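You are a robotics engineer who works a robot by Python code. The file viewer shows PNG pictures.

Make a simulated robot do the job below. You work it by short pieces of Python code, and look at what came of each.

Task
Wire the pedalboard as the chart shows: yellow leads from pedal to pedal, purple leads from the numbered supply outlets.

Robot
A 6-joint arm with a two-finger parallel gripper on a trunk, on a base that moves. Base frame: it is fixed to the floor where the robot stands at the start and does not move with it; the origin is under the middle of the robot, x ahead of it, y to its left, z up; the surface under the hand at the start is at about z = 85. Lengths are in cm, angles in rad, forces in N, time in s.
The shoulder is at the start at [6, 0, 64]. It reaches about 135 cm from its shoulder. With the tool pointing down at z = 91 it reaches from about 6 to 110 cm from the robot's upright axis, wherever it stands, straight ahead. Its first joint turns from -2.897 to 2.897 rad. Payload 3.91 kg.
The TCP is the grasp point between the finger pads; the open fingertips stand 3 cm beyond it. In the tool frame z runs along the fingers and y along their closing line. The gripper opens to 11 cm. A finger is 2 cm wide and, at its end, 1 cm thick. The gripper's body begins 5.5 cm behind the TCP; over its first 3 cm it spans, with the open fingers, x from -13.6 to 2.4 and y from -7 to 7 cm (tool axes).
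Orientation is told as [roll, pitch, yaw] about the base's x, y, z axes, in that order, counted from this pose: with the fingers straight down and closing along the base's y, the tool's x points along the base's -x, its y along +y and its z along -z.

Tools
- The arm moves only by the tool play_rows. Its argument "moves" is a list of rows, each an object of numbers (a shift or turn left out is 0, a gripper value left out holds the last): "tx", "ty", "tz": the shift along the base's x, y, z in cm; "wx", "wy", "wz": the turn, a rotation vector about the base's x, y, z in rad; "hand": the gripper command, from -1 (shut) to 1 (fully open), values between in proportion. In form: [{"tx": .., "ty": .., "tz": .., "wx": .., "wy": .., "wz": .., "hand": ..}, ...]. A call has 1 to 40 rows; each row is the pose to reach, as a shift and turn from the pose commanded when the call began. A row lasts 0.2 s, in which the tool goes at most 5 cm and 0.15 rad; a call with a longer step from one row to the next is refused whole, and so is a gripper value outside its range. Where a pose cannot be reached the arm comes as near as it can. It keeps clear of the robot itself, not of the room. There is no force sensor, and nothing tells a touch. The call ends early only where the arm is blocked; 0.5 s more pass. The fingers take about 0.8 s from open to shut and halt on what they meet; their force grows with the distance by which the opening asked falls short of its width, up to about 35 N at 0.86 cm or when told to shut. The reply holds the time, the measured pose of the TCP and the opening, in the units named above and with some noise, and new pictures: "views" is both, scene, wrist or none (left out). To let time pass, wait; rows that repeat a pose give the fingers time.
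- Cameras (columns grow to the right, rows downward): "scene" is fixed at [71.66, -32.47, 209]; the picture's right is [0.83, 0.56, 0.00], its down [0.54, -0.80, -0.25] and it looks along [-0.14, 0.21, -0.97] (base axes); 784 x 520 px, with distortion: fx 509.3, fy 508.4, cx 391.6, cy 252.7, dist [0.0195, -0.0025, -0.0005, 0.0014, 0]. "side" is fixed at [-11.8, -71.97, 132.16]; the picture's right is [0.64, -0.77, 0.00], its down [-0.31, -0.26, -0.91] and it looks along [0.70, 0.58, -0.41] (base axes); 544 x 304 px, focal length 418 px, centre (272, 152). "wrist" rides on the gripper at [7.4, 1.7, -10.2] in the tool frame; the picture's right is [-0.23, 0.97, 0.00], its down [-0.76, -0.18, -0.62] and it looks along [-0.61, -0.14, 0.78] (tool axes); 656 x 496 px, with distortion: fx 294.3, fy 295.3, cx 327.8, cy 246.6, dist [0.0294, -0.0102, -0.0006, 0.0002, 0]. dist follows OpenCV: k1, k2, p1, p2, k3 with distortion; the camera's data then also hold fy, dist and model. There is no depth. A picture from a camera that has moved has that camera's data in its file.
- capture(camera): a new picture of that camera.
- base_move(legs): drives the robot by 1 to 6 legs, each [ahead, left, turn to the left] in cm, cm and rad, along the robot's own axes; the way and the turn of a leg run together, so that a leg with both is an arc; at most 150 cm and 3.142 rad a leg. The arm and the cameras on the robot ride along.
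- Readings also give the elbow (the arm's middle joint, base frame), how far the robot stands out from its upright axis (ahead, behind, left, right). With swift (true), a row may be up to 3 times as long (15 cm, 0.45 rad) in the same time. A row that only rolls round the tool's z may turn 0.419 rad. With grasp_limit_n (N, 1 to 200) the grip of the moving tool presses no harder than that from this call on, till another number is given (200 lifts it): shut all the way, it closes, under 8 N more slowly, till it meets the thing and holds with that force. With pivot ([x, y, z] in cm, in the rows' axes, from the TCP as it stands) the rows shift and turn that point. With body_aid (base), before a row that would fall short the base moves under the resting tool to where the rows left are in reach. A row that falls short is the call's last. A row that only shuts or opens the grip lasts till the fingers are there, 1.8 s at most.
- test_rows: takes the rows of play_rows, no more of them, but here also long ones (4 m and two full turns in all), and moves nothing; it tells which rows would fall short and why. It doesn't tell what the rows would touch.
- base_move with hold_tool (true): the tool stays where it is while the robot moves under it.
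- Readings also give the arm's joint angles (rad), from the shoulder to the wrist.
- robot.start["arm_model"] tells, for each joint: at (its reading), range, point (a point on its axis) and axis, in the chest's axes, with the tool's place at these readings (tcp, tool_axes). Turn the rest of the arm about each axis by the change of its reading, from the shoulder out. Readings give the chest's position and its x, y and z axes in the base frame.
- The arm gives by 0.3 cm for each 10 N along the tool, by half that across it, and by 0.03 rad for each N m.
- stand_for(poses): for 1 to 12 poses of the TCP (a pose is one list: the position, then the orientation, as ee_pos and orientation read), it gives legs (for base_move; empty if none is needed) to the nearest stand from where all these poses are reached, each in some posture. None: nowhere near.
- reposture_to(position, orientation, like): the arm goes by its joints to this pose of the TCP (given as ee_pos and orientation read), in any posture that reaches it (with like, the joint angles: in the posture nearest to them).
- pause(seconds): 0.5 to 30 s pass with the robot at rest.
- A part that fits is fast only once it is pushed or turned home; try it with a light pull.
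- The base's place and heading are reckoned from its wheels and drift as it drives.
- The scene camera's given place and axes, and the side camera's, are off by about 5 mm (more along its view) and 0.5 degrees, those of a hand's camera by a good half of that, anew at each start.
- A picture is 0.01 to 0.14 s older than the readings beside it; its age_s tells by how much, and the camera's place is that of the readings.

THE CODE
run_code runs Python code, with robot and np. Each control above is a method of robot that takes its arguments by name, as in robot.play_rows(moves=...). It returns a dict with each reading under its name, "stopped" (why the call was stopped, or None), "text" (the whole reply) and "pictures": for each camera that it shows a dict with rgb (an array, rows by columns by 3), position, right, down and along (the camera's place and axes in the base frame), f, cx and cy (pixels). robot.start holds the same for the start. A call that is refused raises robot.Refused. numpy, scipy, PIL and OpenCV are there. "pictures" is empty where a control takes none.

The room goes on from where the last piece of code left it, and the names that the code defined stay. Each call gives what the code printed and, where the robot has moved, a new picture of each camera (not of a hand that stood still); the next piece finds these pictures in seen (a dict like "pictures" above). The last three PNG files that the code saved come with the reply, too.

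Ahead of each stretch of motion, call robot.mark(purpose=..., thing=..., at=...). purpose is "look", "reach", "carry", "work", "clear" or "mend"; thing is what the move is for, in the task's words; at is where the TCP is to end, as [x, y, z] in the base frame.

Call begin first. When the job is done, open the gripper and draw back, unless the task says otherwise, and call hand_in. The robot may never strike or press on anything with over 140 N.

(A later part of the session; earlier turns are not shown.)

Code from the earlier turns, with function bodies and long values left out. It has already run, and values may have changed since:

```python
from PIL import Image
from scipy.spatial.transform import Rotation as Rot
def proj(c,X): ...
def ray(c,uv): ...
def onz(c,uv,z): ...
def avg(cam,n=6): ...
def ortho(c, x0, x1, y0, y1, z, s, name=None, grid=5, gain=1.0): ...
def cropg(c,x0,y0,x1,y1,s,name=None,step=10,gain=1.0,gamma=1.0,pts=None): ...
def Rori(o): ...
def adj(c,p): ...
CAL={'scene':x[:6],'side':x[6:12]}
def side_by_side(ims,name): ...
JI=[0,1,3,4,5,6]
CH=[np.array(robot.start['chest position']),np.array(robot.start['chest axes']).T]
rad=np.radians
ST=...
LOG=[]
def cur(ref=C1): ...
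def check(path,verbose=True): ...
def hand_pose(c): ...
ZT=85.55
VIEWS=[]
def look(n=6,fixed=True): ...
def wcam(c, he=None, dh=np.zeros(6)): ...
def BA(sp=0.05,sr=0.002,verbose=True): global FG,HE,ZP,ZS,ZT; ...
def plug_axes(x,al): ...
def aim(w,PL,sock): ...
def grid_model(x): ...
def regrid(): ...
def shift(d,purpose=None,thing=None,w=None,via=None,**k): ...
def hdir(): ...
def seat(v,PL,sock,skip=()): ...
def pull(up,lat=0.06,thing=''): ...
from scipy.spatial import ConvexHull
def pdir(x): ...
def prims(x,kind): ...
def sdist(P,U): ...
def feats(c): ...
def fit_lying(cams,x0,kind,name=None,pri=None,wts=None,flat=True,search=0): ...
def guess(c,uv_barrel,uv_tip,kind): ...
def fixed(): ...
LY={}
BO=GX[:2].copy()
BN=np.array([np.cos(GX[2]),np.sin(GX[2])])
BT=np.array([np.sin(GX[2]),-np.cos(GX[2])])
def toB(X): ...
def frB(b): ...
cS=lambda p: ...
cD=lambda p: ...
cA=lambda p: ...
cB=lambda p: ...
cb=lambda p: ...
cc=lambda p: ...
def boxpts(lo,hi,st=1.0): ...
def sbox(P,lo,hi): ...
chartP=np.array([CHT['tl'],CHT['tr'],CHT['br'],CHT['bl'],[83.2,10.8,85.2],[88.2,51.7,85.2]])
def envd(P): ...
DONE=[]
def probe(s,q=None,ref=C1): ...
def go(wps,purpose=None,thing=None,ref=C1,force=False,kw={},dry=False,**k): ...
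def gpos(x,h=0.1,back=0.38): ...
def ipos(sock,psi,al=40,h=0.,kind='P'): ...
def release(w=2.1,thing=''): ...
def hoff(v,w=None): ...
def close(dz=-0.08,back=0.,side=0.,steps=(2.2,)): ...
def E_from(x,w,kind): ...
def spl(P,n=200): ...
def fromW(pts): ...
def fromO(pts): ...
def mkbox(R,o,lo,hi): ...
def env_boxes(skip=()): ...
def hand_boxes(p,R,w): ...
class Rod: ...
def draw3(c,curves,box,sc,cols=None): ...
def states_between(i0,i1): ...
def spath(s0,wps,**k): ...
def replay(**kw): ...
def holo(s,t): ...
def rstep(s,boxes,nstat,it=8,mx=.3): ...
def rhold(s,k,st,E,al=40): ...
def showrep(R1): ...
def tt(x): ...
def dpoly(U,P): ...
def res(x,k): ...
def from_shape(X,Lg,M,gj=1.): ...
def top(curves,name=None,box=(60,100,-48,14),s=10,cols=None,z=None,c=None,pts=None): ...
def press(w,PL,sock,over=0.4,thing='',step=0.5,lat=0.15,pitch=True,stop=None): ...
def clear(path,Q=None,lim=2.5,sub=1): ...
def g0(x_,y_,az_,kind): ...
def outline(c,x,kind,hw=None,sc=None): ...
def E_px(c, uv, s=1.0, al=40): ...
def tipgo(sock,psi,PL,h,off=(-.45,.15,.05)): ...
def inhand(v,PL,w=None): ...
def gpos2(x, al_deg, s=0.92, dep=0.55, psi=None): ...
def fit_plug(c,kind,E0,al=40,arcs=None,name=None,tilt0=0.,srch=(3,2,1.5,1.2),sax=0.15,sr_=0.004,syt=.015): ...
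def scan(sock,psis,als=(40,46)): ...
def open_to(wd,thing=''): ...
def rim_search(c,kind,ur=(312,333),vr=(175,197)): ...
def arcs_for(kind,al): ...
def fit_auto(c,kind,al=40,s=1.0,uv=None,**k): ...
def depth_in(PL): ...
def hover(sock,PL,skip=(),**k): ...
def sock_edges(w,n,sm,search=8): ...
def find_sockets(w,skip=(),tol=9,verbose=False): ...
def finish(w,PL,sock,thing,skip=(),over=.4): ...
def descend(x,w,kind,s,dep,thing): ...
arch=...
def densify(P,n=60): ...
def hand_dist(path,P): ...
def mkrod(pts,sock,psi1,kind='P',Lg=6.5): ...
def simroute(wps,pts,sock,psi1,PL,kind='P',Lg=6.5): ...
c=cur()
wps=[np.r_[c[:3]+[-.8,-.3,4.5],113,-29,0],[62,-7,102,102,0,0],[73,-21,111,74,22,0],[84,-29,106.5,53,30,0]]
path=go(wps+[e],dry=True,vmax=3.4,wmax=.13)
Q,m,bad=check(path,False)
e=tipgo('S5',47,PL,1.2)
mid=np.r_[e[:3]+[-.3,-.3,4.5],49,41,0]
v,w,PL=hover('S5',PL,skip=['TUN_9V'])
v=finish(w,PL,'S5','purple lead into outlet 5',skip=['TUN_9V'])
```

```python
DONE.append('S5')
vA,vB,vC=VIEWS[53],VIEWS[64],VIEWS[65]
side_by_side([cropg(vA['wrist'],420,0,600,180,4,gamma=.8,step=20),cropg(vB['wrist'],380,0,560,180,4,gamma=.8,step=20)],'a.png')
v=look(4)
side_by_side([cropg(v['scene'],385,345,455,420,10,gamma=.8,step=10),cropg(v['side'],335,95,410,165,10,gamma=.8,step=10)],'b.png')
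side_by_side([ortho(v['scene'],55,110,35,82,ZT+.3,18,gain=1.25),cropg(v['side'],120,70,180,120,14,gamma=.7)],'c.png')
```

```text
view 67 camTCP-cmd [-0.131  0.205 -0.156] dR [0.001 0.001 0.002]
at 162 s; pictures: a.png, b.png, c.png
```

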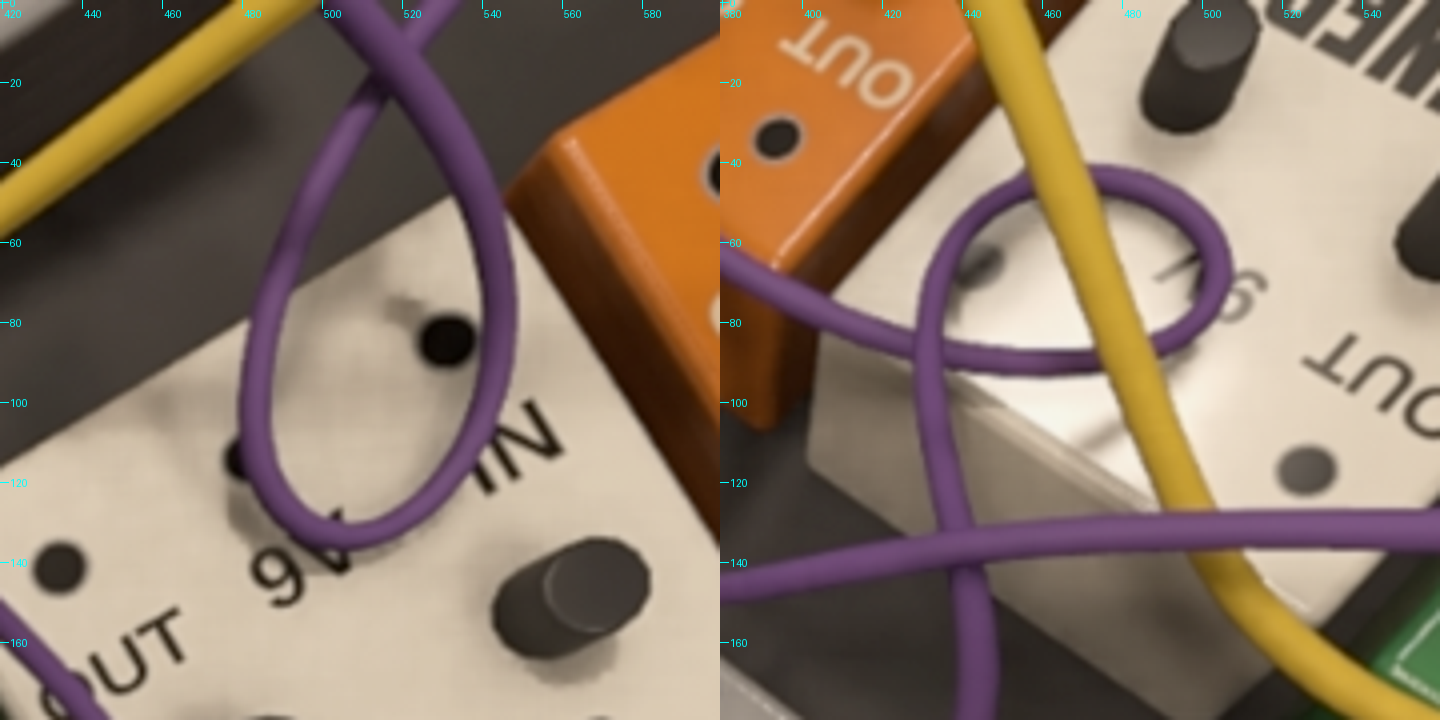

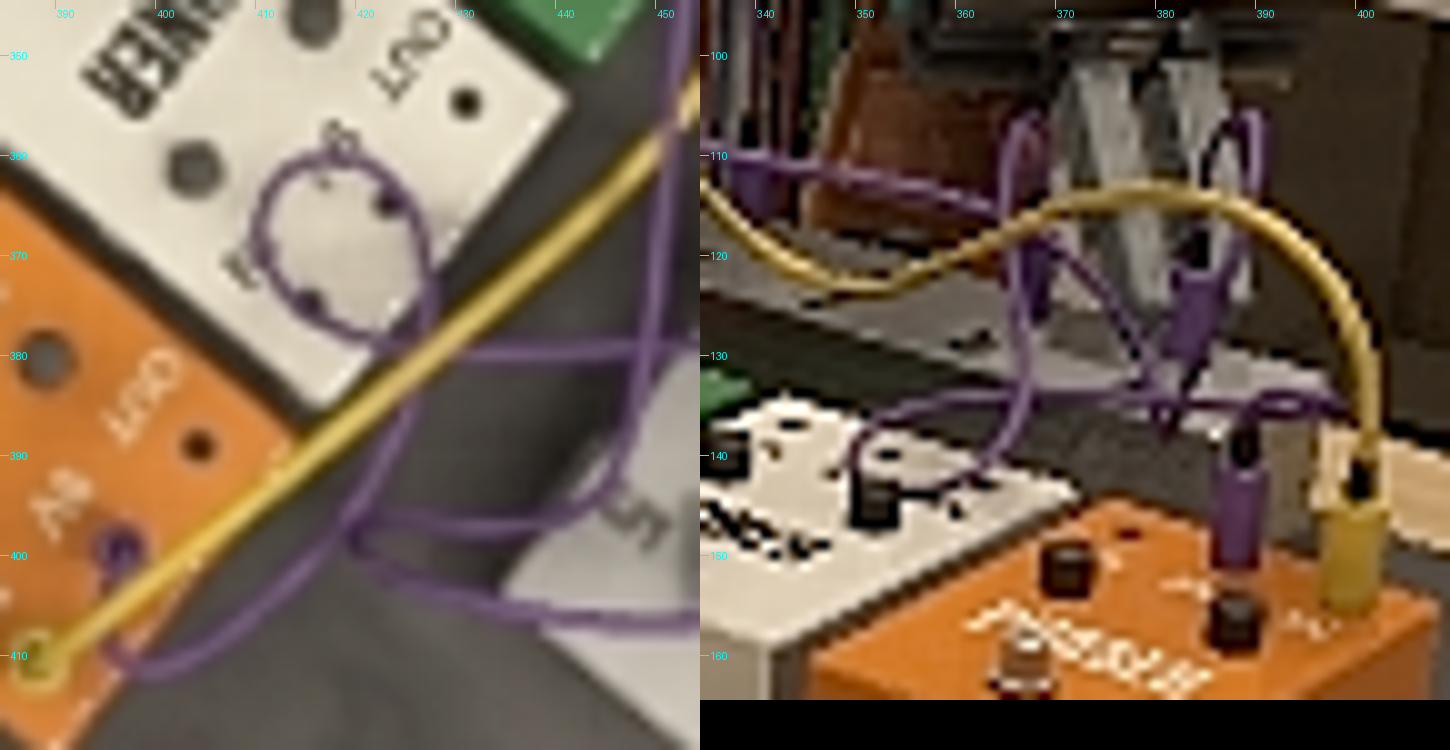

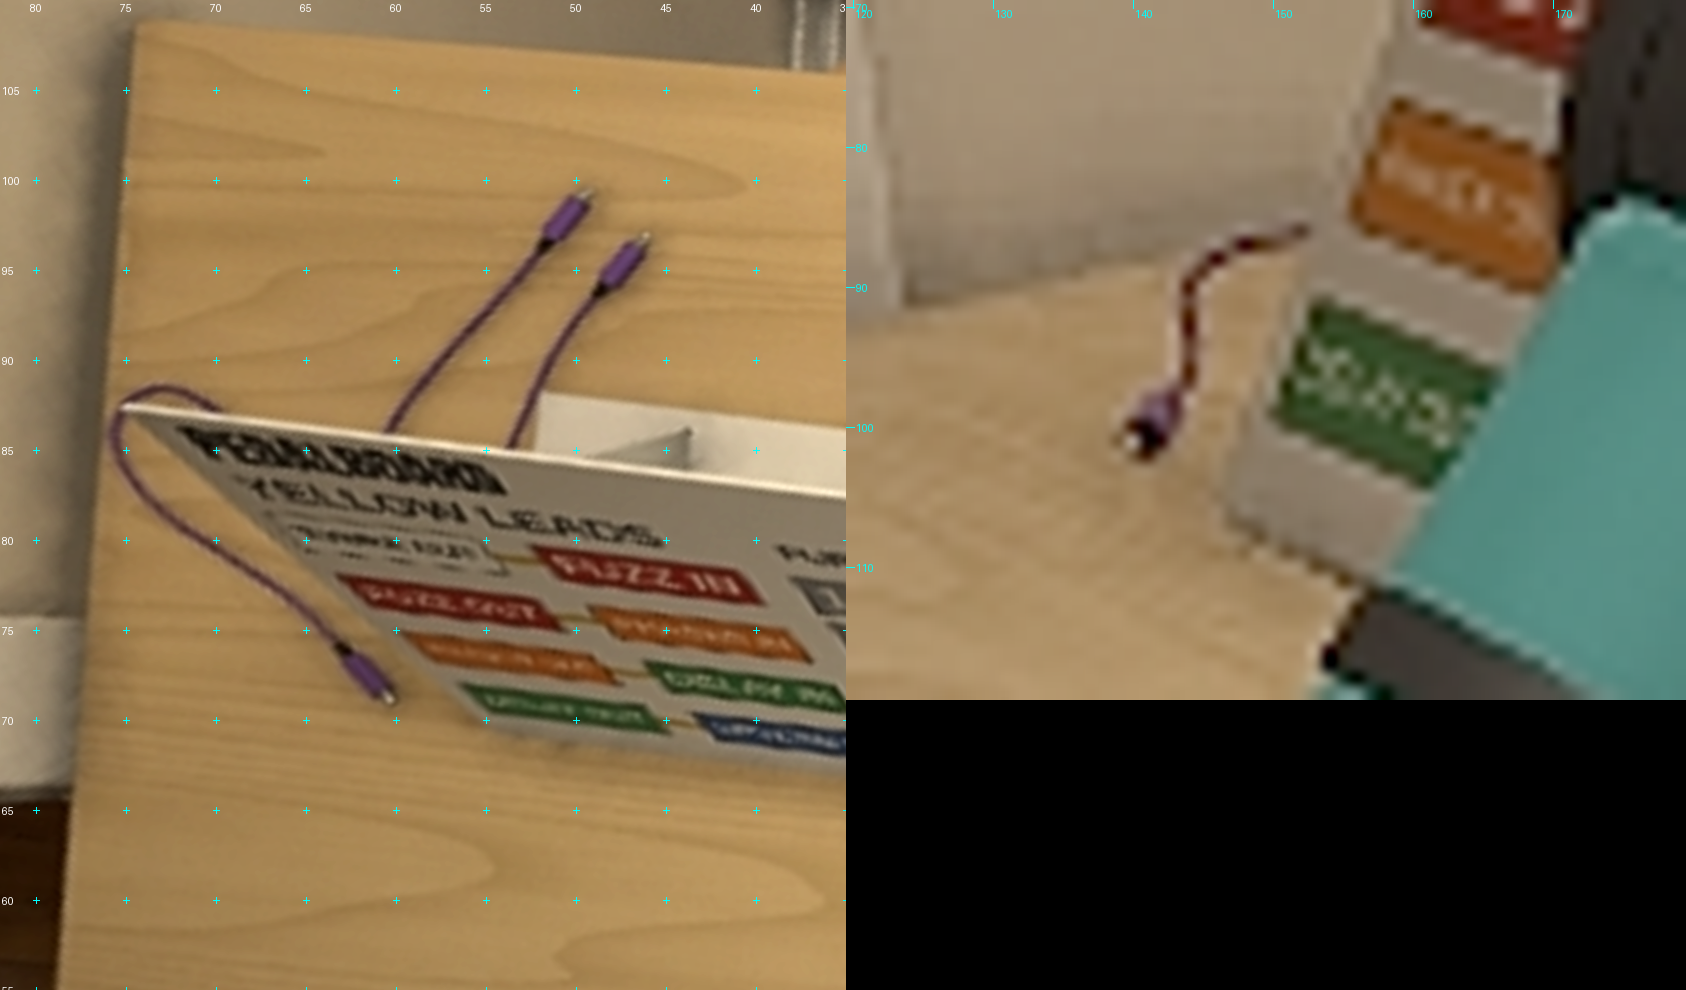

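```python
ortho(VIEWS[51]['scene'],-70,120,-60,150,0,6,'a.png',grid=10,gain=1.4)
Image.fromarray(np.clip(VIEWS[51]['side']['rgb']*1.3,0,255).astype(np.uint8)).resize((1632,912),Image.LANCZOS).save('b.png')
Image.fromarray(np.clip(VIEWS[47]['wrist']['rgb']*1.8,0,255).astype(np.uint8)).resize((1312,992),Image.LANCZOS).rotate(180).save('c.png')
```

```text
at 162 s; pictures: a.png, b.png, c.png
```

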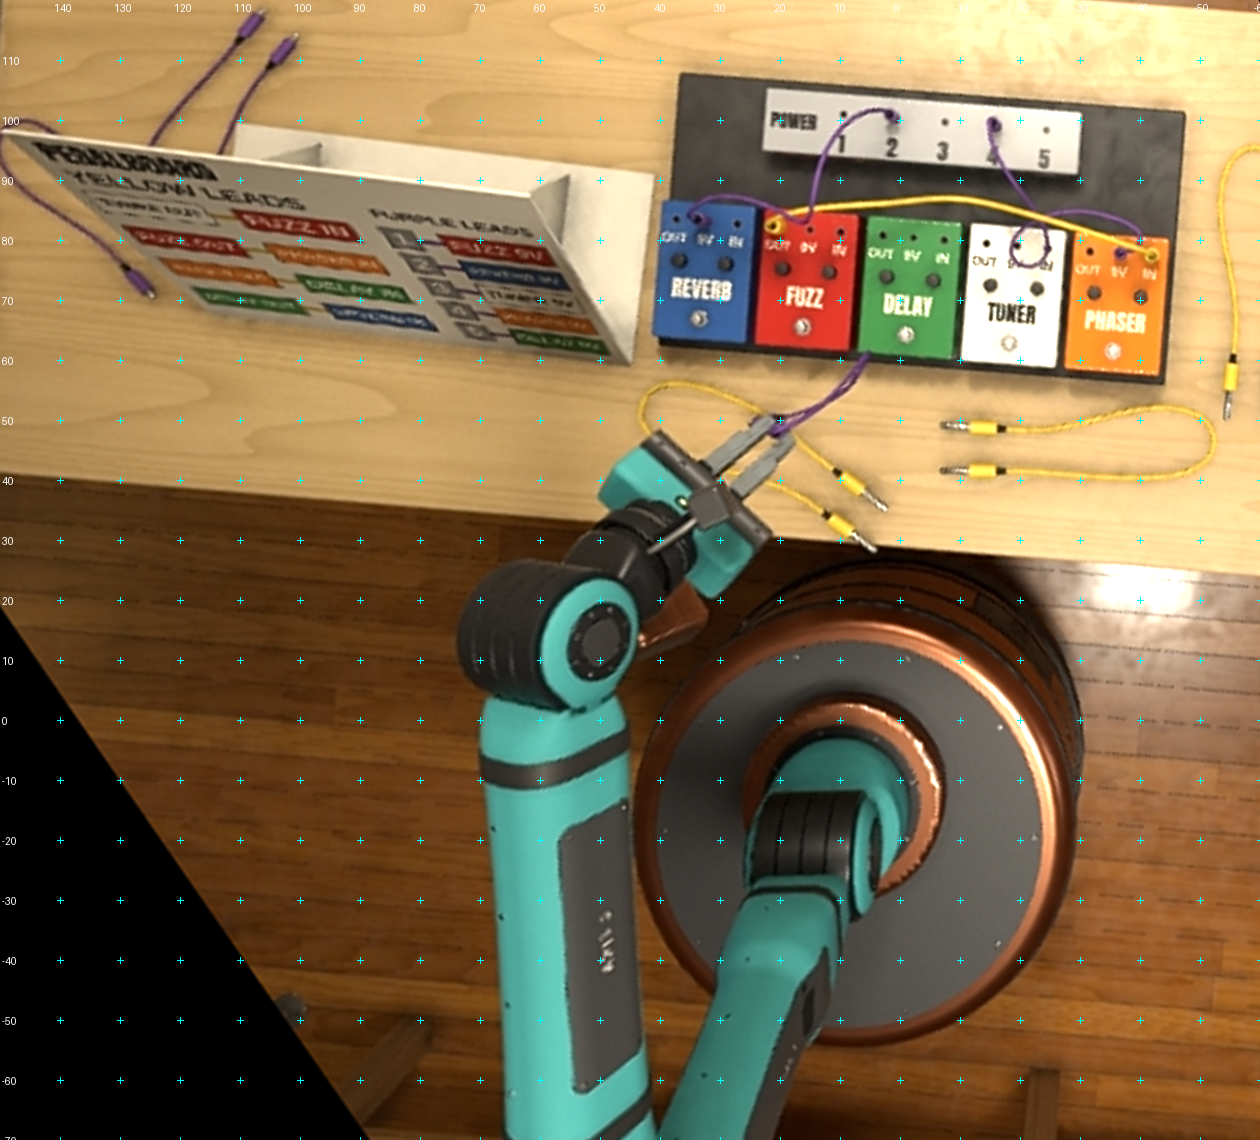

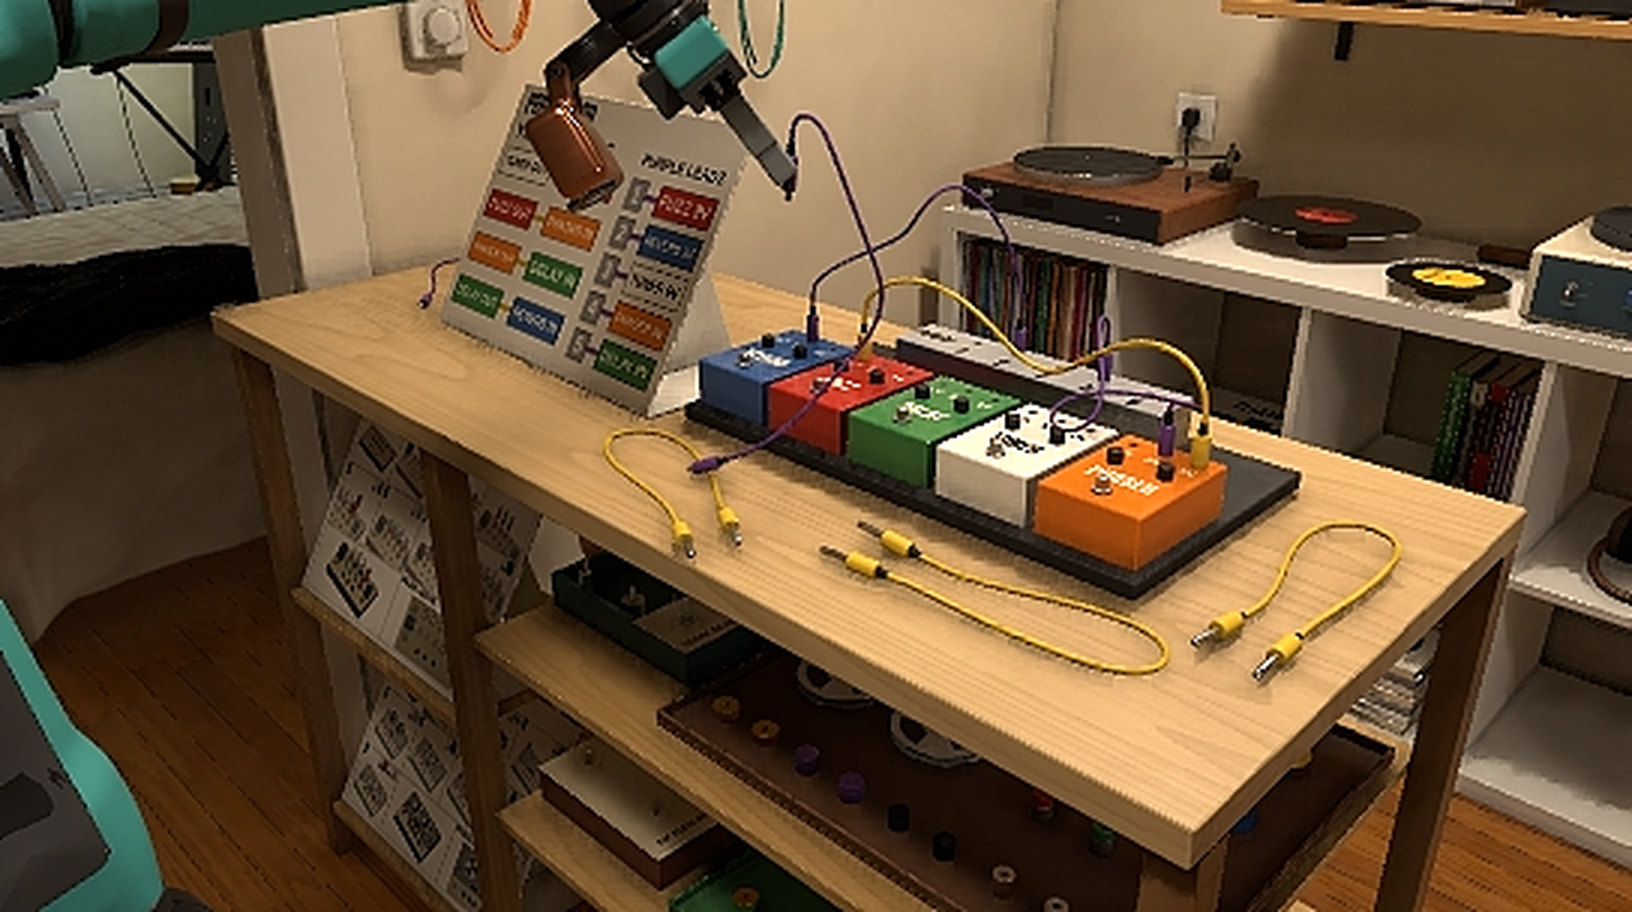

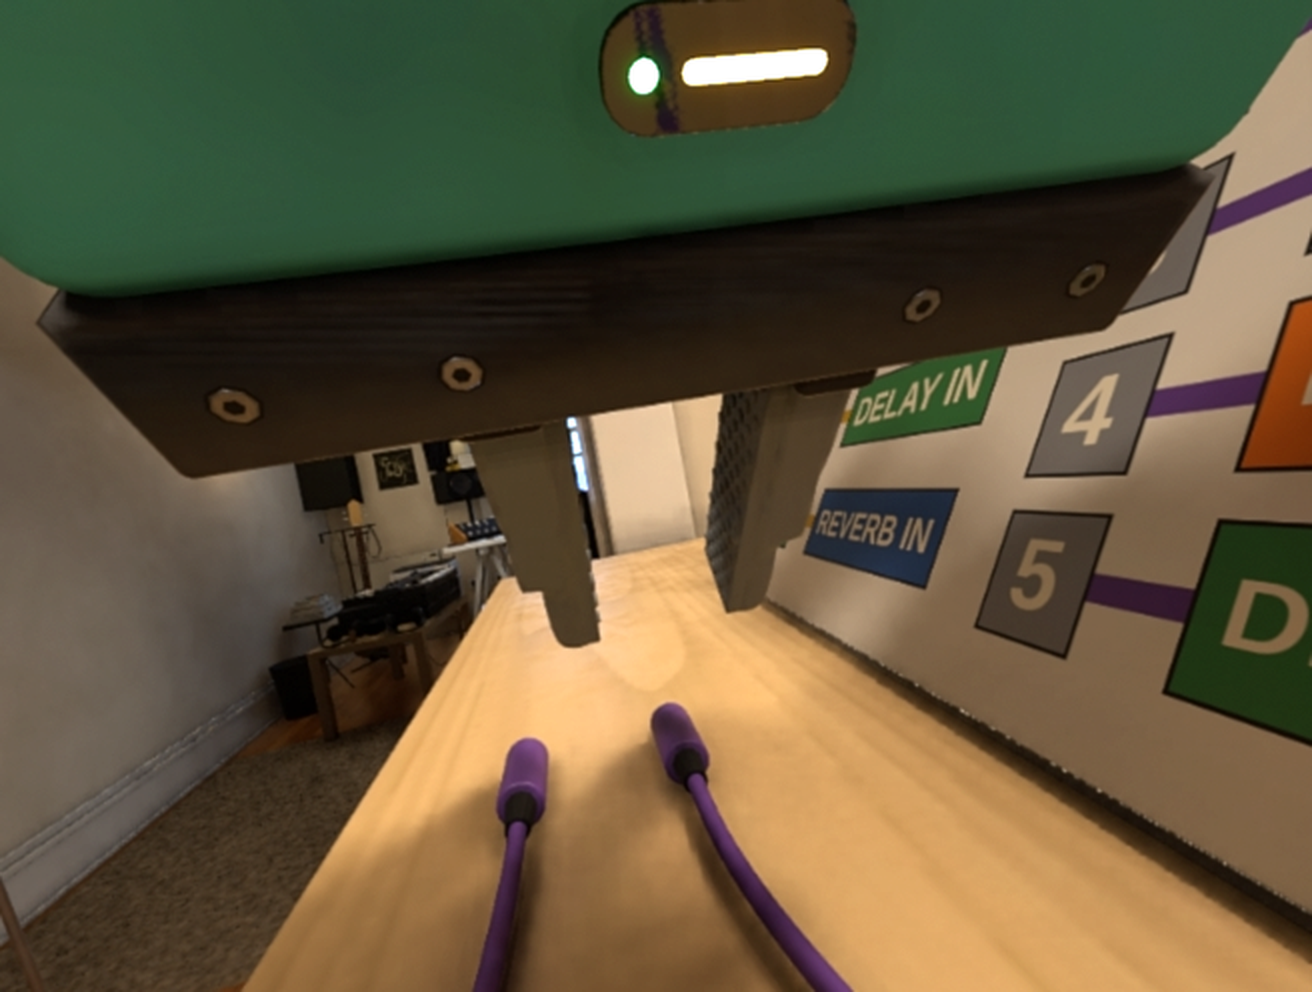

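```python
V=VIEWS[51]
side_by_side([cropg(V['scene'],540,0,784,160,4,gamma=.8,step=20),cropg(V['side'],60,0,280,160,4,gamma=.7,step=20)],'a.png')
```

```text
at 162 s; pictures: a.png
```

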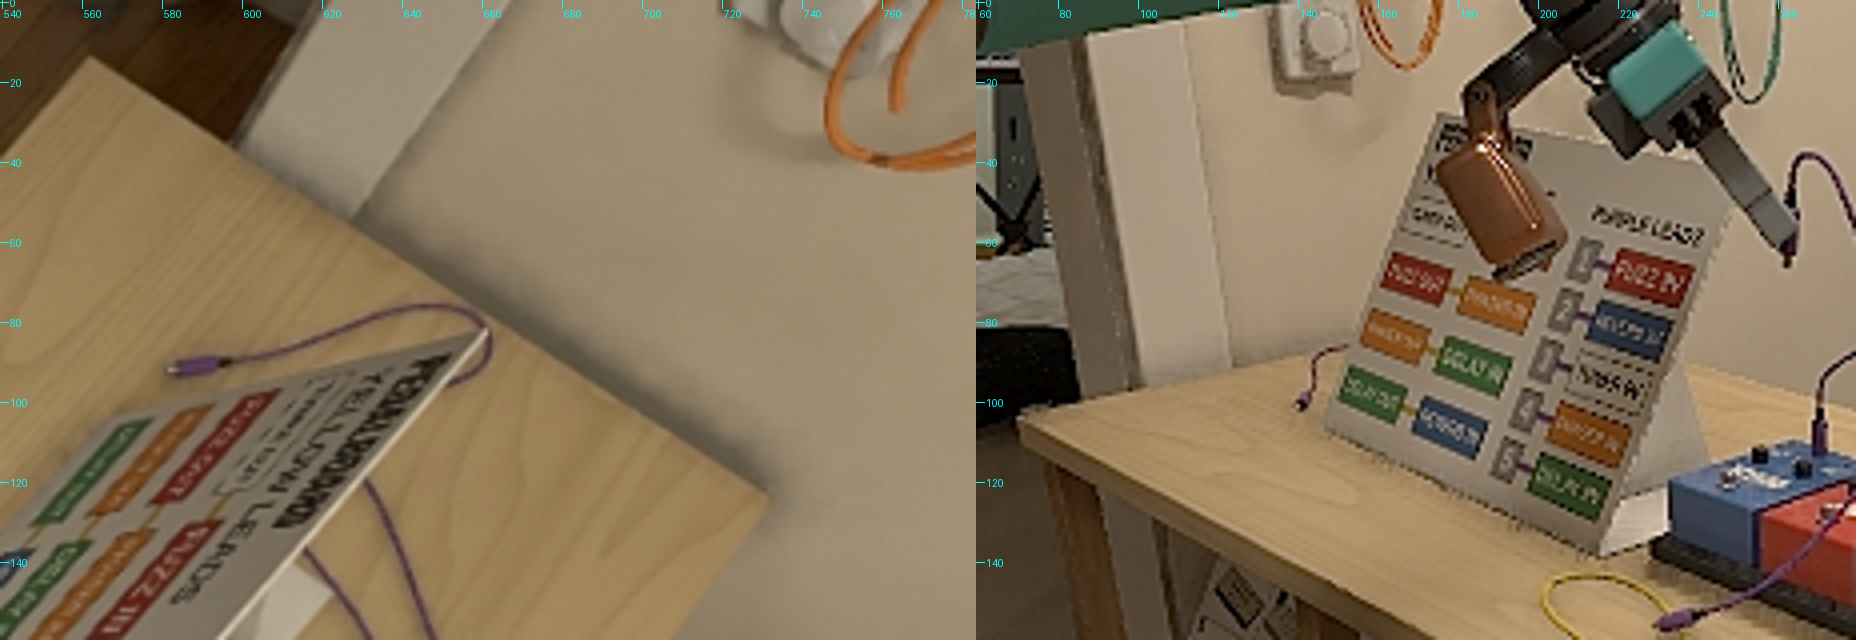

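```python
def vline(c1,uv1,c2,uv2):
    o1,o2=c1['position'],c2['position']; d1=onz(c1,uv1,85)-o1; d2=onz(c2,uv2,0)-o2 if False else None
    d2=ray(c2,uv2); d1=ray(c1,uv1); d1=d1[1] if isinstance(d1,tuple) else d1; d2=d2[1] if isinstance(d2,tuple) else d2
    t=np.linalg.solve(np.c_[d1[:2],-d2[:2]],(o2-o1)[:2]); return o1+d1*t[0],o2+d2*t[1]
print(vline(V['scene'],(628,53),V['side'],(123,90)))
print(vline(V['scene'],(660,10),V['side'],(123,90)))
print(vline(V['scene'],(601,36),V['side'],(100,95)))
print(vline(V['scene'],(752,34),V['side'],(167,16)))
print(vline(V['scene'],(748,8),V['side'],(147,9)))
print(toB(np.array([[72.6,61.6,85],[55,78.7,85],[108,74.5,85]])),BO,BN,BT)
```

```text
(array([75.617, 79.294, 84.198]), array([75.617, 79.294, 85.541]))
(array([ 75.769,  79.557, 100.97 ]), array([75.769, 79.557, 85.46 ]))
(array([66.623, 81.184, 82.752]), array([66.623, 81.184, 85.116]))
(array([ 94.147,  70.568, 114.998]), array([ 94.147,  70.568, 113.227]))
(array([ 91.165,  79.165, 112.288]), array([ 91.165,  79.165, 115.542]))
[[-10.014 -76.863  85.   ]
 [-28.89  -92.543  85.   ]
 [ 24.276 -92.476  85.   ]] [ 76.608 -15.809] [ 0.997 -0.078] [-0.078 -0.997]
at 162 s; pictures: none, as the robot has not moved
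```

```python
_envd0=envd
def envd(P):
    out=_envd0(P); B=toB(P)
    out['wall']=np.minimum(sbox(B,(-19,-130,0),(80,-94,250)),sbox(B,(3,-130,111),(60,-87,250)))
    return out
V=VIEWS[67]
LY['P4a']=fit_lying([V['scene']],g0(97.8,50.2,-44,'P'),'P'); LY['P4b']=fit_lying([V['scene']],g0(95.2,47.2,-40,'P'),'P'); LY['P5a']=fit_lying([V['scene']],g0(72.6,61.6,-137,'P'),'P')
CH0=[CH[0].copy(),CH[1].copy()]
def atbase(bx,by,states,q=None):
    global CH
    keep=CH; CH=[CH0[0]+[bx,by,0],CH0[1]]
    for s_ in states:
        s_=np.array(s_,float); a0=np.arctan2(s_[1]-by,s_[0]-6-bx)
        probe(s_,q=[a0,.3,1.4,-.4*np.sign(np.sin(rad(s_[3])-a0)*s_[4]),1.2,np.clip(-rad(s_[3])+a0,-2.9,2.9)])
    CH=keep
xa=LY['P4a']; xb=LY['P4b']
for bx,by in((0,45),(0,55),(5,60)):
    print(bx,by)
    atbase(bx,by,[np.r_[gpos2(xa,40,1,.47),xa[3],-48,3],np.r_[gpos2(xa,40,1,.47)+[0,0,4],xa[3],-48,3],np.r_[gpos2(xb,40,1,.47),xb[3],-48,3],ipos('FUZ_9V',-184.5,42),ipos('TUN_9V',-184.5,42),[72.6,61.6,85.3,-137,0,3],[60,46,85.3,-90,-48,3]])
```

```text
plug [ 97.769  50.328  85.867 -42.526   6.307]
plug [ 95.208  47.174  85.881 -44.219   7.325]
plug [  72.521   61.339   85.876 -132.681    6.935]
0 45
[ 97.6  50.5  85.4 -42.5 -48.    3. ] q [-0.21  0.41  1.51 -0.9   0.88  1.43] marg 1.06 err 0.0 {'body-chart': (-0.9, 0), 'finger-table': (0.1, 0), 'fore-chart': (0.8, 0)}
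[ 97.6  50.5  89.4 -42.5 -48.    3. ] q [-0.21  0.4   1.46 -0.86  0.92  1.37] marg 1.08 err 0.0 {'body-chart': (-0.6, 0), 'fore-chart': (1.1, 0)}
[ 95.   47.4  85.4 -44.2 -48.    3. ] q [-0.18  0.37  1.58 -0.92  0.87  1.45] marg 0.99 err 0.0 {'body-chart': (-3.5, 0), 'copper-chart': (1.0, 0), 'finger-table': (0.2, 0), 'finger-chart': (1.2, 0), 'flange-chart': (-0.5, 0), 'wrist-chart': (-0.3, 0), 'fore-chart': (-1.1, 0)}
[  77.8   -6.1   93.4 -184.5   42.     1.1] q [0.73 0.27 1.56 0.61 0.79 2.17] marg 0.84 err 0.0 {'copper-pedals': (2.1, 0), 'finger-pedals': (0.4, 0), 'finger-knobs': (0.8, 0), 'finger-plugs': (0.6, 0)}
[  76.3  -25.6   93.4 -184.5   42.     1.1] q [0.91 0.51 1.2  0.63 0.98 2.07] marg 0.93 err 0.0 {'copper-pedals': (2.1, 0), 'finger-pedals': (0.4, 0), 'finger-knobs': (0.8, 0)}
[  72.6   61.6   85.3 -137.     0.     3. ] q [-0.24  0.17  1.72  0.    1.25  2.63] marg 0.37 err 0.0 {'body-chart': (0.5, 0), 'finger-table': (0.1, 0)}
[ 60.   46.   85.3 -90.  -48.    3. ] q [-0.32  0.03  2.03 -0.79  1.47  2.13] marg 0.54 err 0.0 {'finger-table': (0.1, 0)}
0 55
[ 97.6  50.5  85.4 -42.5 -48.    3. ] q [-0.09  0.39  1.55 -0.89  0.78  1.35] marg 1.02 err 0.0 {'body-chart': (-0.9, 0), 'finger-table': (0.1, 0), 'fore-chart': (1.9, 0)}
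[ 97.6  50.5  89.4 -42.5 -48.    3. ] q [-0.09  0.37  1.5  -0.84  0.83  1.28] marg 1.07 err 0.0 {'body-chart': (-0.6, 0), 'fore-chart': (2.2, 0)}
[ 95.   47.4  85.4 -44.2 -48.    3. ] q [-0.05  0.35  1.6  -0.9   0.77  1.36] marg 0.96 err 0.0 {'body-chart': (-3.5, 0), 'copper-chart': (1.0, 0), 'finger-table': (0.2, 0), 'finger-chart': (1.2, 0), 'flange-chart': (-0.5, 0), 'wrist-chart': (-0.3, 0), 'fore-chart': (-0.2, 0)}
[  77.8   -6.1   93.4 -184.5   42.     1.1] q [0.82 0.4  1.38 0.63 0.88 2.11] marg 0.89 err 0.0 {'copper-pedals': (2.1, 0), 'finger-pedals': (0.4, 0), 'finger-knobs': (0.8, 0), 'finger-plugs': (0.6, 0)}
[  76.3  -25.6   93.4 -184.5   42.     1.1] q [0.97 0.69 0.91 0.62 1.12 2.09] marg 0.88 err 0.0 {'copper-pedals': (2.1, 0), 'finger-pedals': (0.4, 0), 'finger-knobs': (0.8, 0)}
[  72.6   61.6   85.3 -137.     0.     3. ] q [-0.09  0.14  1.76  0.    1.24  2.48] marg 0.52 err 0.0 {'body-chart': (0.5, 0), 'finger-table': (0.1, 0)}
[ 60.   46.   85.3 -90.  -48.    3. ] q [-0.14 -0.01  2.07 -0.85  1.35  2.03] marg 0.50 err 0.0 {'finger-table': (0.1, 0)}
5 60
[ 97.6  50.5  85.4 -42.5 -48.    3. ] q [-0.03  0.3   1.67 -0.91  0.71  1.34] marg 0.89 err 0.0 {'body-chart': (-0.9, 0), 'finger-table': (0.1, 0), 'fore-chart': (2.4, 0)}
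[ 97.6  50.5  89.4 -42.5 -48.    3. ] q [-0.03  0.29  1.62 -0.85  0.76  1.26] marg 0.94 err 0.0 {'body-chart': (-0.6, 0)}
[ 95.   47.4  85.4 -44.2 -48.    3. ] q [ 0.01  0.27  1.72 -0.92  0.7   1.35] marg 0.84 err 0.0 {'body-chart': (-3.5, 0), 'copper-chart': (1.0, 0), 'finger-table': (0.2, 0), 'finger-chart': (1.2, 0), 'flange-chart': (-0.5, 0), 'wrist-chart': (-0.3, 0), 'fore-chart': (0.3, 0)}
[  77.8   -6.1   93.4 -184.5   42.     1.1] q [0.91 0.41 1.37 0.66 0.94 2.03] marg 0.97 err 0.0 {'copper-pedals': (2.1, 0), 'finger-pedals': (0.4, 0), 'finger-knobs': (0.8, 0), 'finger-plugs': (0.6, 0)}
[  76.3  -25.6   93.4 -184.5   42.     1.1] q [1.04 0.73 0.84 0.64 1.18 2.05] marg 0.81 err 0.0 {'copper-pedals': (2.1, 0), 'finger-pedals': (0.4, 0), 'finger-knobs': (0.8, 0)}
[  72.6   61.6   85.3 -137.     0.     3. ] q [-0.02  0.06  1.86  0.    1.23  2.41] marg 0.60 err 0.0 {'body-chart': (0.5, 0), 'finger-table': (0.1, 0)}
[ 60.   46.   85.3 -90.  -48.    3. ] q [-0.06 -0.1   2.16 -0.88  1.29  1.98] marg 0.41 err 0.0 {'finger-table': (0.1, 0)}
at 162 s; pictures: none, as the robot has not moved
```

```python
print(np.round(chartP,1))
cb0,cb1=np.array([64.6,13.2,ZT]),np.array([69,53.9,ZT]); ct0,ct1=np.array([79.2,11.4,111.5]),np.array([84.1,52.7,111.4]); ck0,ck1=np.array([83.2,10.8,ZT]),np.array([88.2,51.7,ZT])
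nrm=np.cross(cb1-cb0,ct0-cb0); nrm/=np.linalg.norm(nrm); nrm*=np.sign(nrm[0])
def lerp(a,b,t): return a+(b-a)*t
def hullE(P): return ConvexHull(np.array(P)).equations
def aabb(P,E):
    P=np.array(P); lo,hi=P.min(0),P.max(0)
    return np.r_[E,np.c_[np.eye(3),-hi],np.c_[-np.eye(3),lo]]
Pp=[cb0,cb1,ct0,ct1]; Pp=Pp+[p_+nrm*.8 for p_ in Pp]
Pg=[lerp(a_,b_,t_) for a_,b_ in((cb0,cb1),(ct0,ct1),(ck0,ck1)) for t_ in(.15,.85)]
Pb=[p_+[0,0,z_] for p_ in(cb0,cb1,ck0,ck1) for z_ in(-1,.8)]
CH3=[aabb(P_,hullE(P_)) for P_ in(Pp,Pg,Pb)]
_envd1=envd
def envd(P):
    out=_envd1(P); out['chart']=np.min([(P@E_[:,:3].T+E_[:,3]).max(1) for E_ in CH3],0); return out
atbase(0,55,[np.r_[gpos2(xa,40,1,.47),ps_,-48,3] for ps_ in(-42.5,-50)])
c=cur(); h=hdir()
wps=[np.r_[c[:3]+h*1.2+[0,0,2.4],47.5,44,1.7],[88.5,-27,104.5,48,22,2.2],[80,-25,110,32,-5,3],[65,-12,110,5,-32,3],[56,5,108,-12,-42,3]]
path=go(wps,dry=True,vmax=4.2,wmax=.14); Q,m,bad=check(path,False); print(Q[:9,4].round(2))
print(hand_dist(path,densify(arch)).min(1).round(1))
cabS4=densify([[87.1,-23.5,95.3],[86.6,-23.5,99],[84,-23.9,100.5],[81,-26,97.5],[78,-28,94]]); print(hand_dist(path,cabS4).min(1).round(1))
```

```text
[[ 84.1  52.7 111.4]
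 [ 79.2  11.4 111.5]
 [ 64.6  13.2  85.4]
 [ 69.   53.9  85.6]
 [ 83.2  10.8  85.2]
 [ 88.2  51.7  85.2]]
[ 97.6  50.5  85.4 -42.5 -48.    3. ] q [-0.09  0.39  1.55 -0.89  0.78  1.35] marg 1.02 err 0.0 {'finger-table': (0.1, 0), 'fore-chart': (2.0, 0)}
[ 97.6  50.5  85.4 -50.  -48.    3. ] q [-0.1   0.42  1.5  -0.9   0.9   1.45] marg 1.06 err 0.0 {'finger-table': (0.1, 0)}
rows 20 ikerr 0.01 margin [2.504 1.076 0.622 2.165 0.03  1.829] qend [-0.225 -0.39   1.944 -0.357  0.935  0.55 ]
{'finger-supply': (1.7, 0), 'finger-plugs': (-0.0, 0)}
[1.94 1.96 1.97 1.98 1.97 1.93 1.87 1.79 1.67]
[ 2.1  2.9  4.5  6.5  8.4 10.1 11.6 12.  12.3 12.4 12.6 13.2 14.2 15.5 16.9 18.5 20.1 21.4 22.5 23. ]
[ 1.3  1.   1.5  3.5  5.4  6.9  8.3  9.4 10.1 10.9 12.6 15.1 18.  21.1 24.4 27.6 30.9 34.2 36.8 38.1]
at 162 s; pictures: none, as the robot has not moved
```

```python
release(1.6,thing='purple lead in outlet 5')
wps[0][5]=1.6
r0=go(wps,'clear','purple lead in outlet 5',vmax=4.2,wmax=.14)
vb0=look(3,False)
robot.mark(purpose='reach',thing='purple lead for FUZZ 9V, at the far left',at=[float(t) for t in ST['p']+[3,55,0]])
r1=robot.base_move(legs=[[3,55,0]])
print(r0['text']); print(r1['text'])
```

```text
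t 162.3 ee-cmd [-0.187  0.311 -0.041] dR [-0.003 -0.001 -0.003] grip 1.56 q [ 0.162  0.63   1.026 -0.716  1.923 -1.079]
rows 20 ikerr 0.01 margin [2.504 1.076 0.622 2.165 0.03  1.829] qend [-0.225 -0.39   1.944 -0.357  0.935  0.55 ]
{'finger-supply': (1.6, 0), 'finger-plugs': (0.1, 0)}
t 167.5 ee-cmd [-0.283  0.437 -0.089] dR [ 0.003 -0.004 -0.003] grip 2.98 q [-0.237 -0.398  1.948 -0.368  0.941  0.569]
view 68 camTCP-cmd [-0.231  0.233  0.091] dR [ 0.001 -0.003 -0.006]
clock: 167.5
ee_pos: [54.48, 5.7, 110.81]
orientation: [0.005, -0.736, -0.216]
grip_width: 2.98
joint angles: [-0.237, -0.398, 0.0, 1.948, -0.368, 0.941, 0.569]
elbow: [-12.17, -4.6, 120.54]
joints allow a turn about the tool's z of: [2.443, -3.491]
robot x, y, heading: [0.15, 0.32, -0.002]
stands out: [61.4, 30.5, 30.5, 30.5]
chest position: [6.18, 0.1, 63.89]
chest axes: [[1.0, 0.0001, -0.0012], [-0.0001, 1.0, 0.0], [0.0012, 0.0, 1.0]]
clock: 170.8
ee_pos: [57.75, 59.59, 110.94]
orientation: [0.003, -0.733, -0.225]
grip_width: 2.98
joint angles: [-0.237, -0.398, 0.0, 1.948, -0.368, 0.941, 0.569]
elbow: [-8.97, 50.4, 120.31]
robot x, y, heading: [3.29, 54.48, -0.008]
stands out: [61.4, 30.5, 30.5, 30.5]
chest position: [9.26, 54.54, 63.95]
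chest axes: [[1.0, -0.0091, -0.0012], [0.0091, 1.0, 0.0001], [0.0012, -0.0001, 1.0]]
at 171 s; pictures: scene, wrist, side
```

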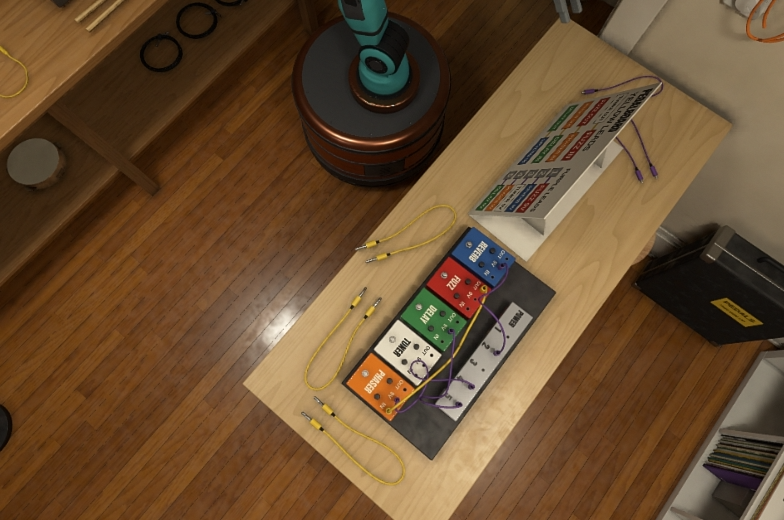

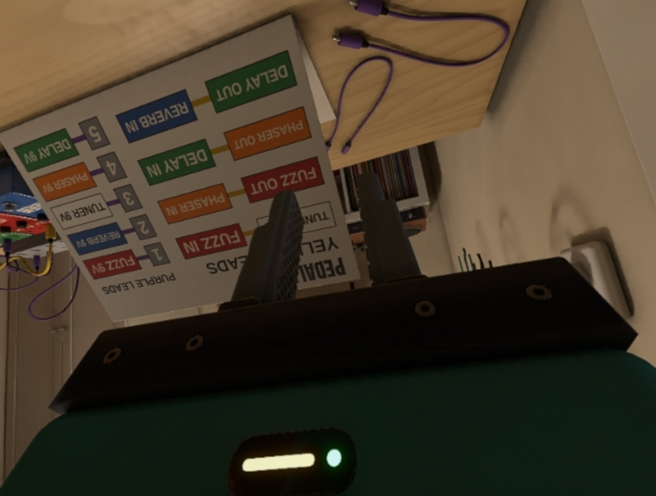

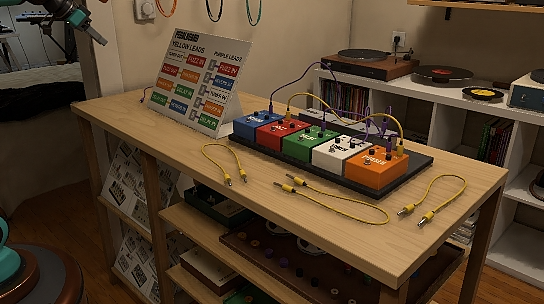

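```python
ODO={'R':np.eye(3),'t':np.zeros(3)}   # reckoned -> room
def odo_cam(c):
    c=dict(c); c['position']=ODO['R']@np.array(c['position'])+ODO['t']
    for k_ in('right','down','along'): c[k_]=ODO['R']@np.array(c[k_])
    return c
def look(n=6,fixed=True):
    w=avg('wrist',n); w.pop('all'); w=odo_cam(w); v={'wrist':w,'cmd':(ST['p'].copy(),ST['R'].copy()),'r':ST.get('r')}
    if fixed:
        for k in('scene','side'):
            c=avg(k,3); c.pop('all'); v[k+'0']=c; v[k]=adj(c,CAL[k])
    p,R=hand_pose(w); v['hand']=(p,R)
    print('view',len(VIEWS),'camTCP-cmd',p-ST['p'],'dR',Rot.from_matrix(R@ST['R'].T).as_rotvec())
    VIEWS.append(v); return v
def rows_of(path):
    rows=[]
    for p,R,v in path:
        d=ODO['R'].T@(p-ST['p']); w=ODO['R'].T@Rot.from_matrix(R@ST['R'].T).as_rotvec()
        rows.append(dict(tx=float(d[0]),ty=float(d[1]),tz=float(d[2]),wx=float(w[0]),wy=float(w[1]),wz=float(w[2]),hand=float(np.clip(2*v[5]/11-1,-1,1))))
    return rows
def play(path,**kw):
    out=None
    for i in range(0,len(path),40):
        ch=path[i:i+40]; r=robot.play_rows(moves=rows_of(ch),**kw); out=r
        p,R,v=ch[-1]; ST.update(p=p,R=R,psi=v[3],phi=v[4],w=v[5]); ST['q']=np.array(r['joint angles'])[JI]; ST['r']=r
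        LOG.append((p,R,r))
        if r['stopped']: print('STOPPED',r['stopped'],r['text']); break
    dR=Rot.from_matrix(ODO['R']@Rori(out['orientation'])@ST['R'].T).as_rotvec()
    print('t',out['clock'],'ee-cmd',ODO['R']@np.array(out['ee_pos'])+ODO['t']-ST['p'],'dR',dR,'grip',out['grip_width'],'q',ST['q'])
    return out
def move_frame(yaw,t,odo=False):
    # carry the commanded pose and the chest by a planar motion (X -> Rz X + t); with odo, it is a correction of the reckoning
    global CH
    Rz=Rot.from_euler('z',yaw).as_matrix(); t=np.r_[t[:2],0]
    ST['p']=Rz@ST['p']+t; ST['R']=Rz@ST['R']; ST['psi']+=np.degrees(yaw); CH=[Rz@CH[0]+t,Rz@CH[1]]
    if odo: ODO['t']=Rz@ODO['t']+t; ODO['R']=Rz@ODO['R']
def after_base(vb,r):
    w=avg('wrist',4); p1,R1_=hand_pose(odo_cam(w)); p0,R0_=vb['hand']
    yaw=Rot.from_matrix(R1_@R0_.T).as_rotvec(); print('turn',yaw,'dz',p1[2]-p0[2]); Rz=Rot.from_euler('z',yaw[2]).as_matrix()
    move_frame(yaw[2],p1-Rz@p0); ST['q']=np.array(r['joint angles'])[JI]; ST['r']=r; print('chest',CH[0],ODO['R']@np.array(r['chest position'])+ODO['t'])
after_base(vb0,r1)
v=look(8); w=wcam(v['wrist'])
pts_=[LY['P5a'][:3],LY['P4a'][:3],LY['P4b'][:3],cb0,cb1,ct0,ct1]
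cropg(v['wrist'],0,0,560,340,3,'a.png',gamma=.6,step=20,pts=proj(w,np.array(pts_)))
ortho(v['scene'],42,100,-55,20,ZP,16,'b.png',gain=1.15)
```

```text
turn [-0.001  0.001 -0.007] dz -0.0514516699139449
chest [ 9.176 54.376 63.91 ] [ 9.26 54.54 63.95]
view 69 camTCP-cmd [-0.229  0.235  0.04 ] dR [ 0.001 -0.002 -0.006]
at 171 s; pictures: a.png, b.png
```

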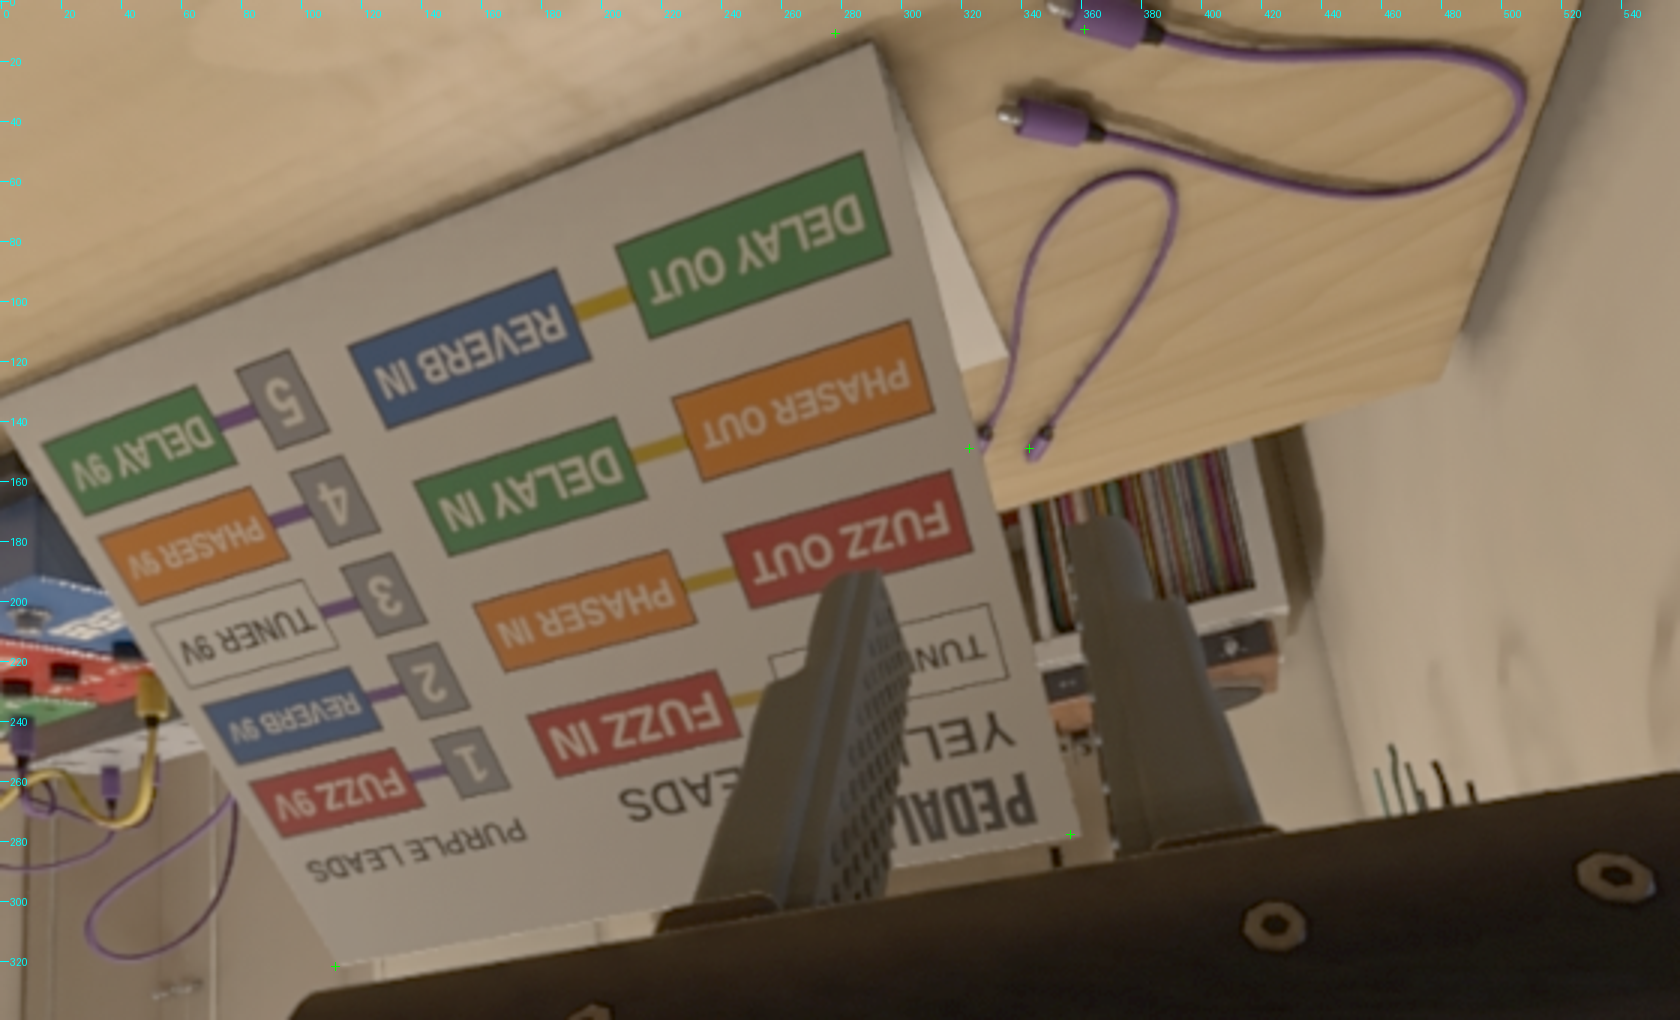

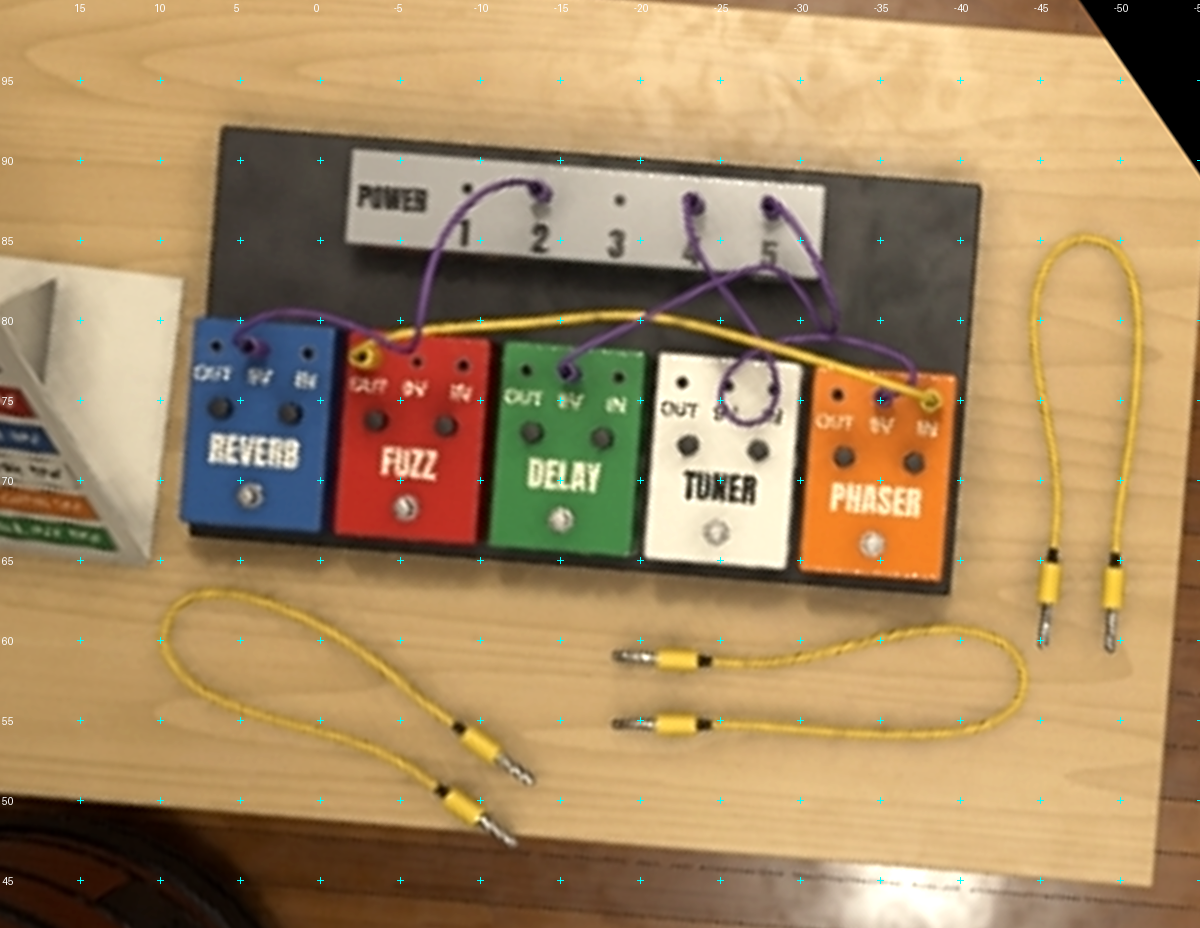

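```python
cb1=np.array([69.1,55.0,ZT]); ct1=np.array([84.1,53.2,111.4]); ck1=np.array([88.2,52.3,ZT])
Pp=[cb0,cb1,ct0,ct1]; Pp=Pp+[p_+nrm*.8 for p_ in Pp]
Pg=[lerp(a_,b_,t_) for a_,b_ in((cb0,cb1),(ct0,ct1),(ck0,ck1)) for t_ in(.15,.85)]
Pb=[p_+[0,0,z_] for p_ in(cb0,cb1,ck0,ck1) for z_ in(-1,.8)]
CH3=[aabb(P_,hullE(P_)) for P_ in(Pp,Pg,Pb)]
xa=LY['P4a'].copy(); xa[:2]+=[.1,.5]; xa[2]=85.8; xa[4]=0
g=gpos2(xa,40,1,.47); hv=np.r_[g+[-.3,.5,3.8],-49,-49,3]
wps=[[76,63,104,-14,-45,3],[91,61,97,-27,-48,3],[96.5,54.5,91.5,-43,-49,3],hv]
path=go(wps,dry=True,vmax=4,wmax=.14); Q,m,bad=check(path,False); print(clear(path,Q,lim=5))
```

```text
rows 14 ikerr 0.00 margin [2.61  1.101 0.634 1.954 1.085 1.564] qend [-0.136  0.344  1.549 -0.908  0.922  1.438]
{'body-wall': (1.8, 8), 'wrist-wall': (-0.9, 11), 'fore-wall': (0.5, 11)}
{'copper-wall': (3.2, 8), 'body-chart': (3.1, 10), 'body-wall': (1.8, 8), 'wrist-wall': (-0.9, 11), 'copper-chart': (4.7, 10), 'flange-wall': (2.6, 9), 'fore-wall': (0.5, 11), 'finger-table': (3.9, 13), 'flange-chart': (4.0, 13), 'fore-chart': (3.3, 13), 'wrist-chart': (4.7, 13)}
at 171 s; pictures: none, as the robot has not moved
```

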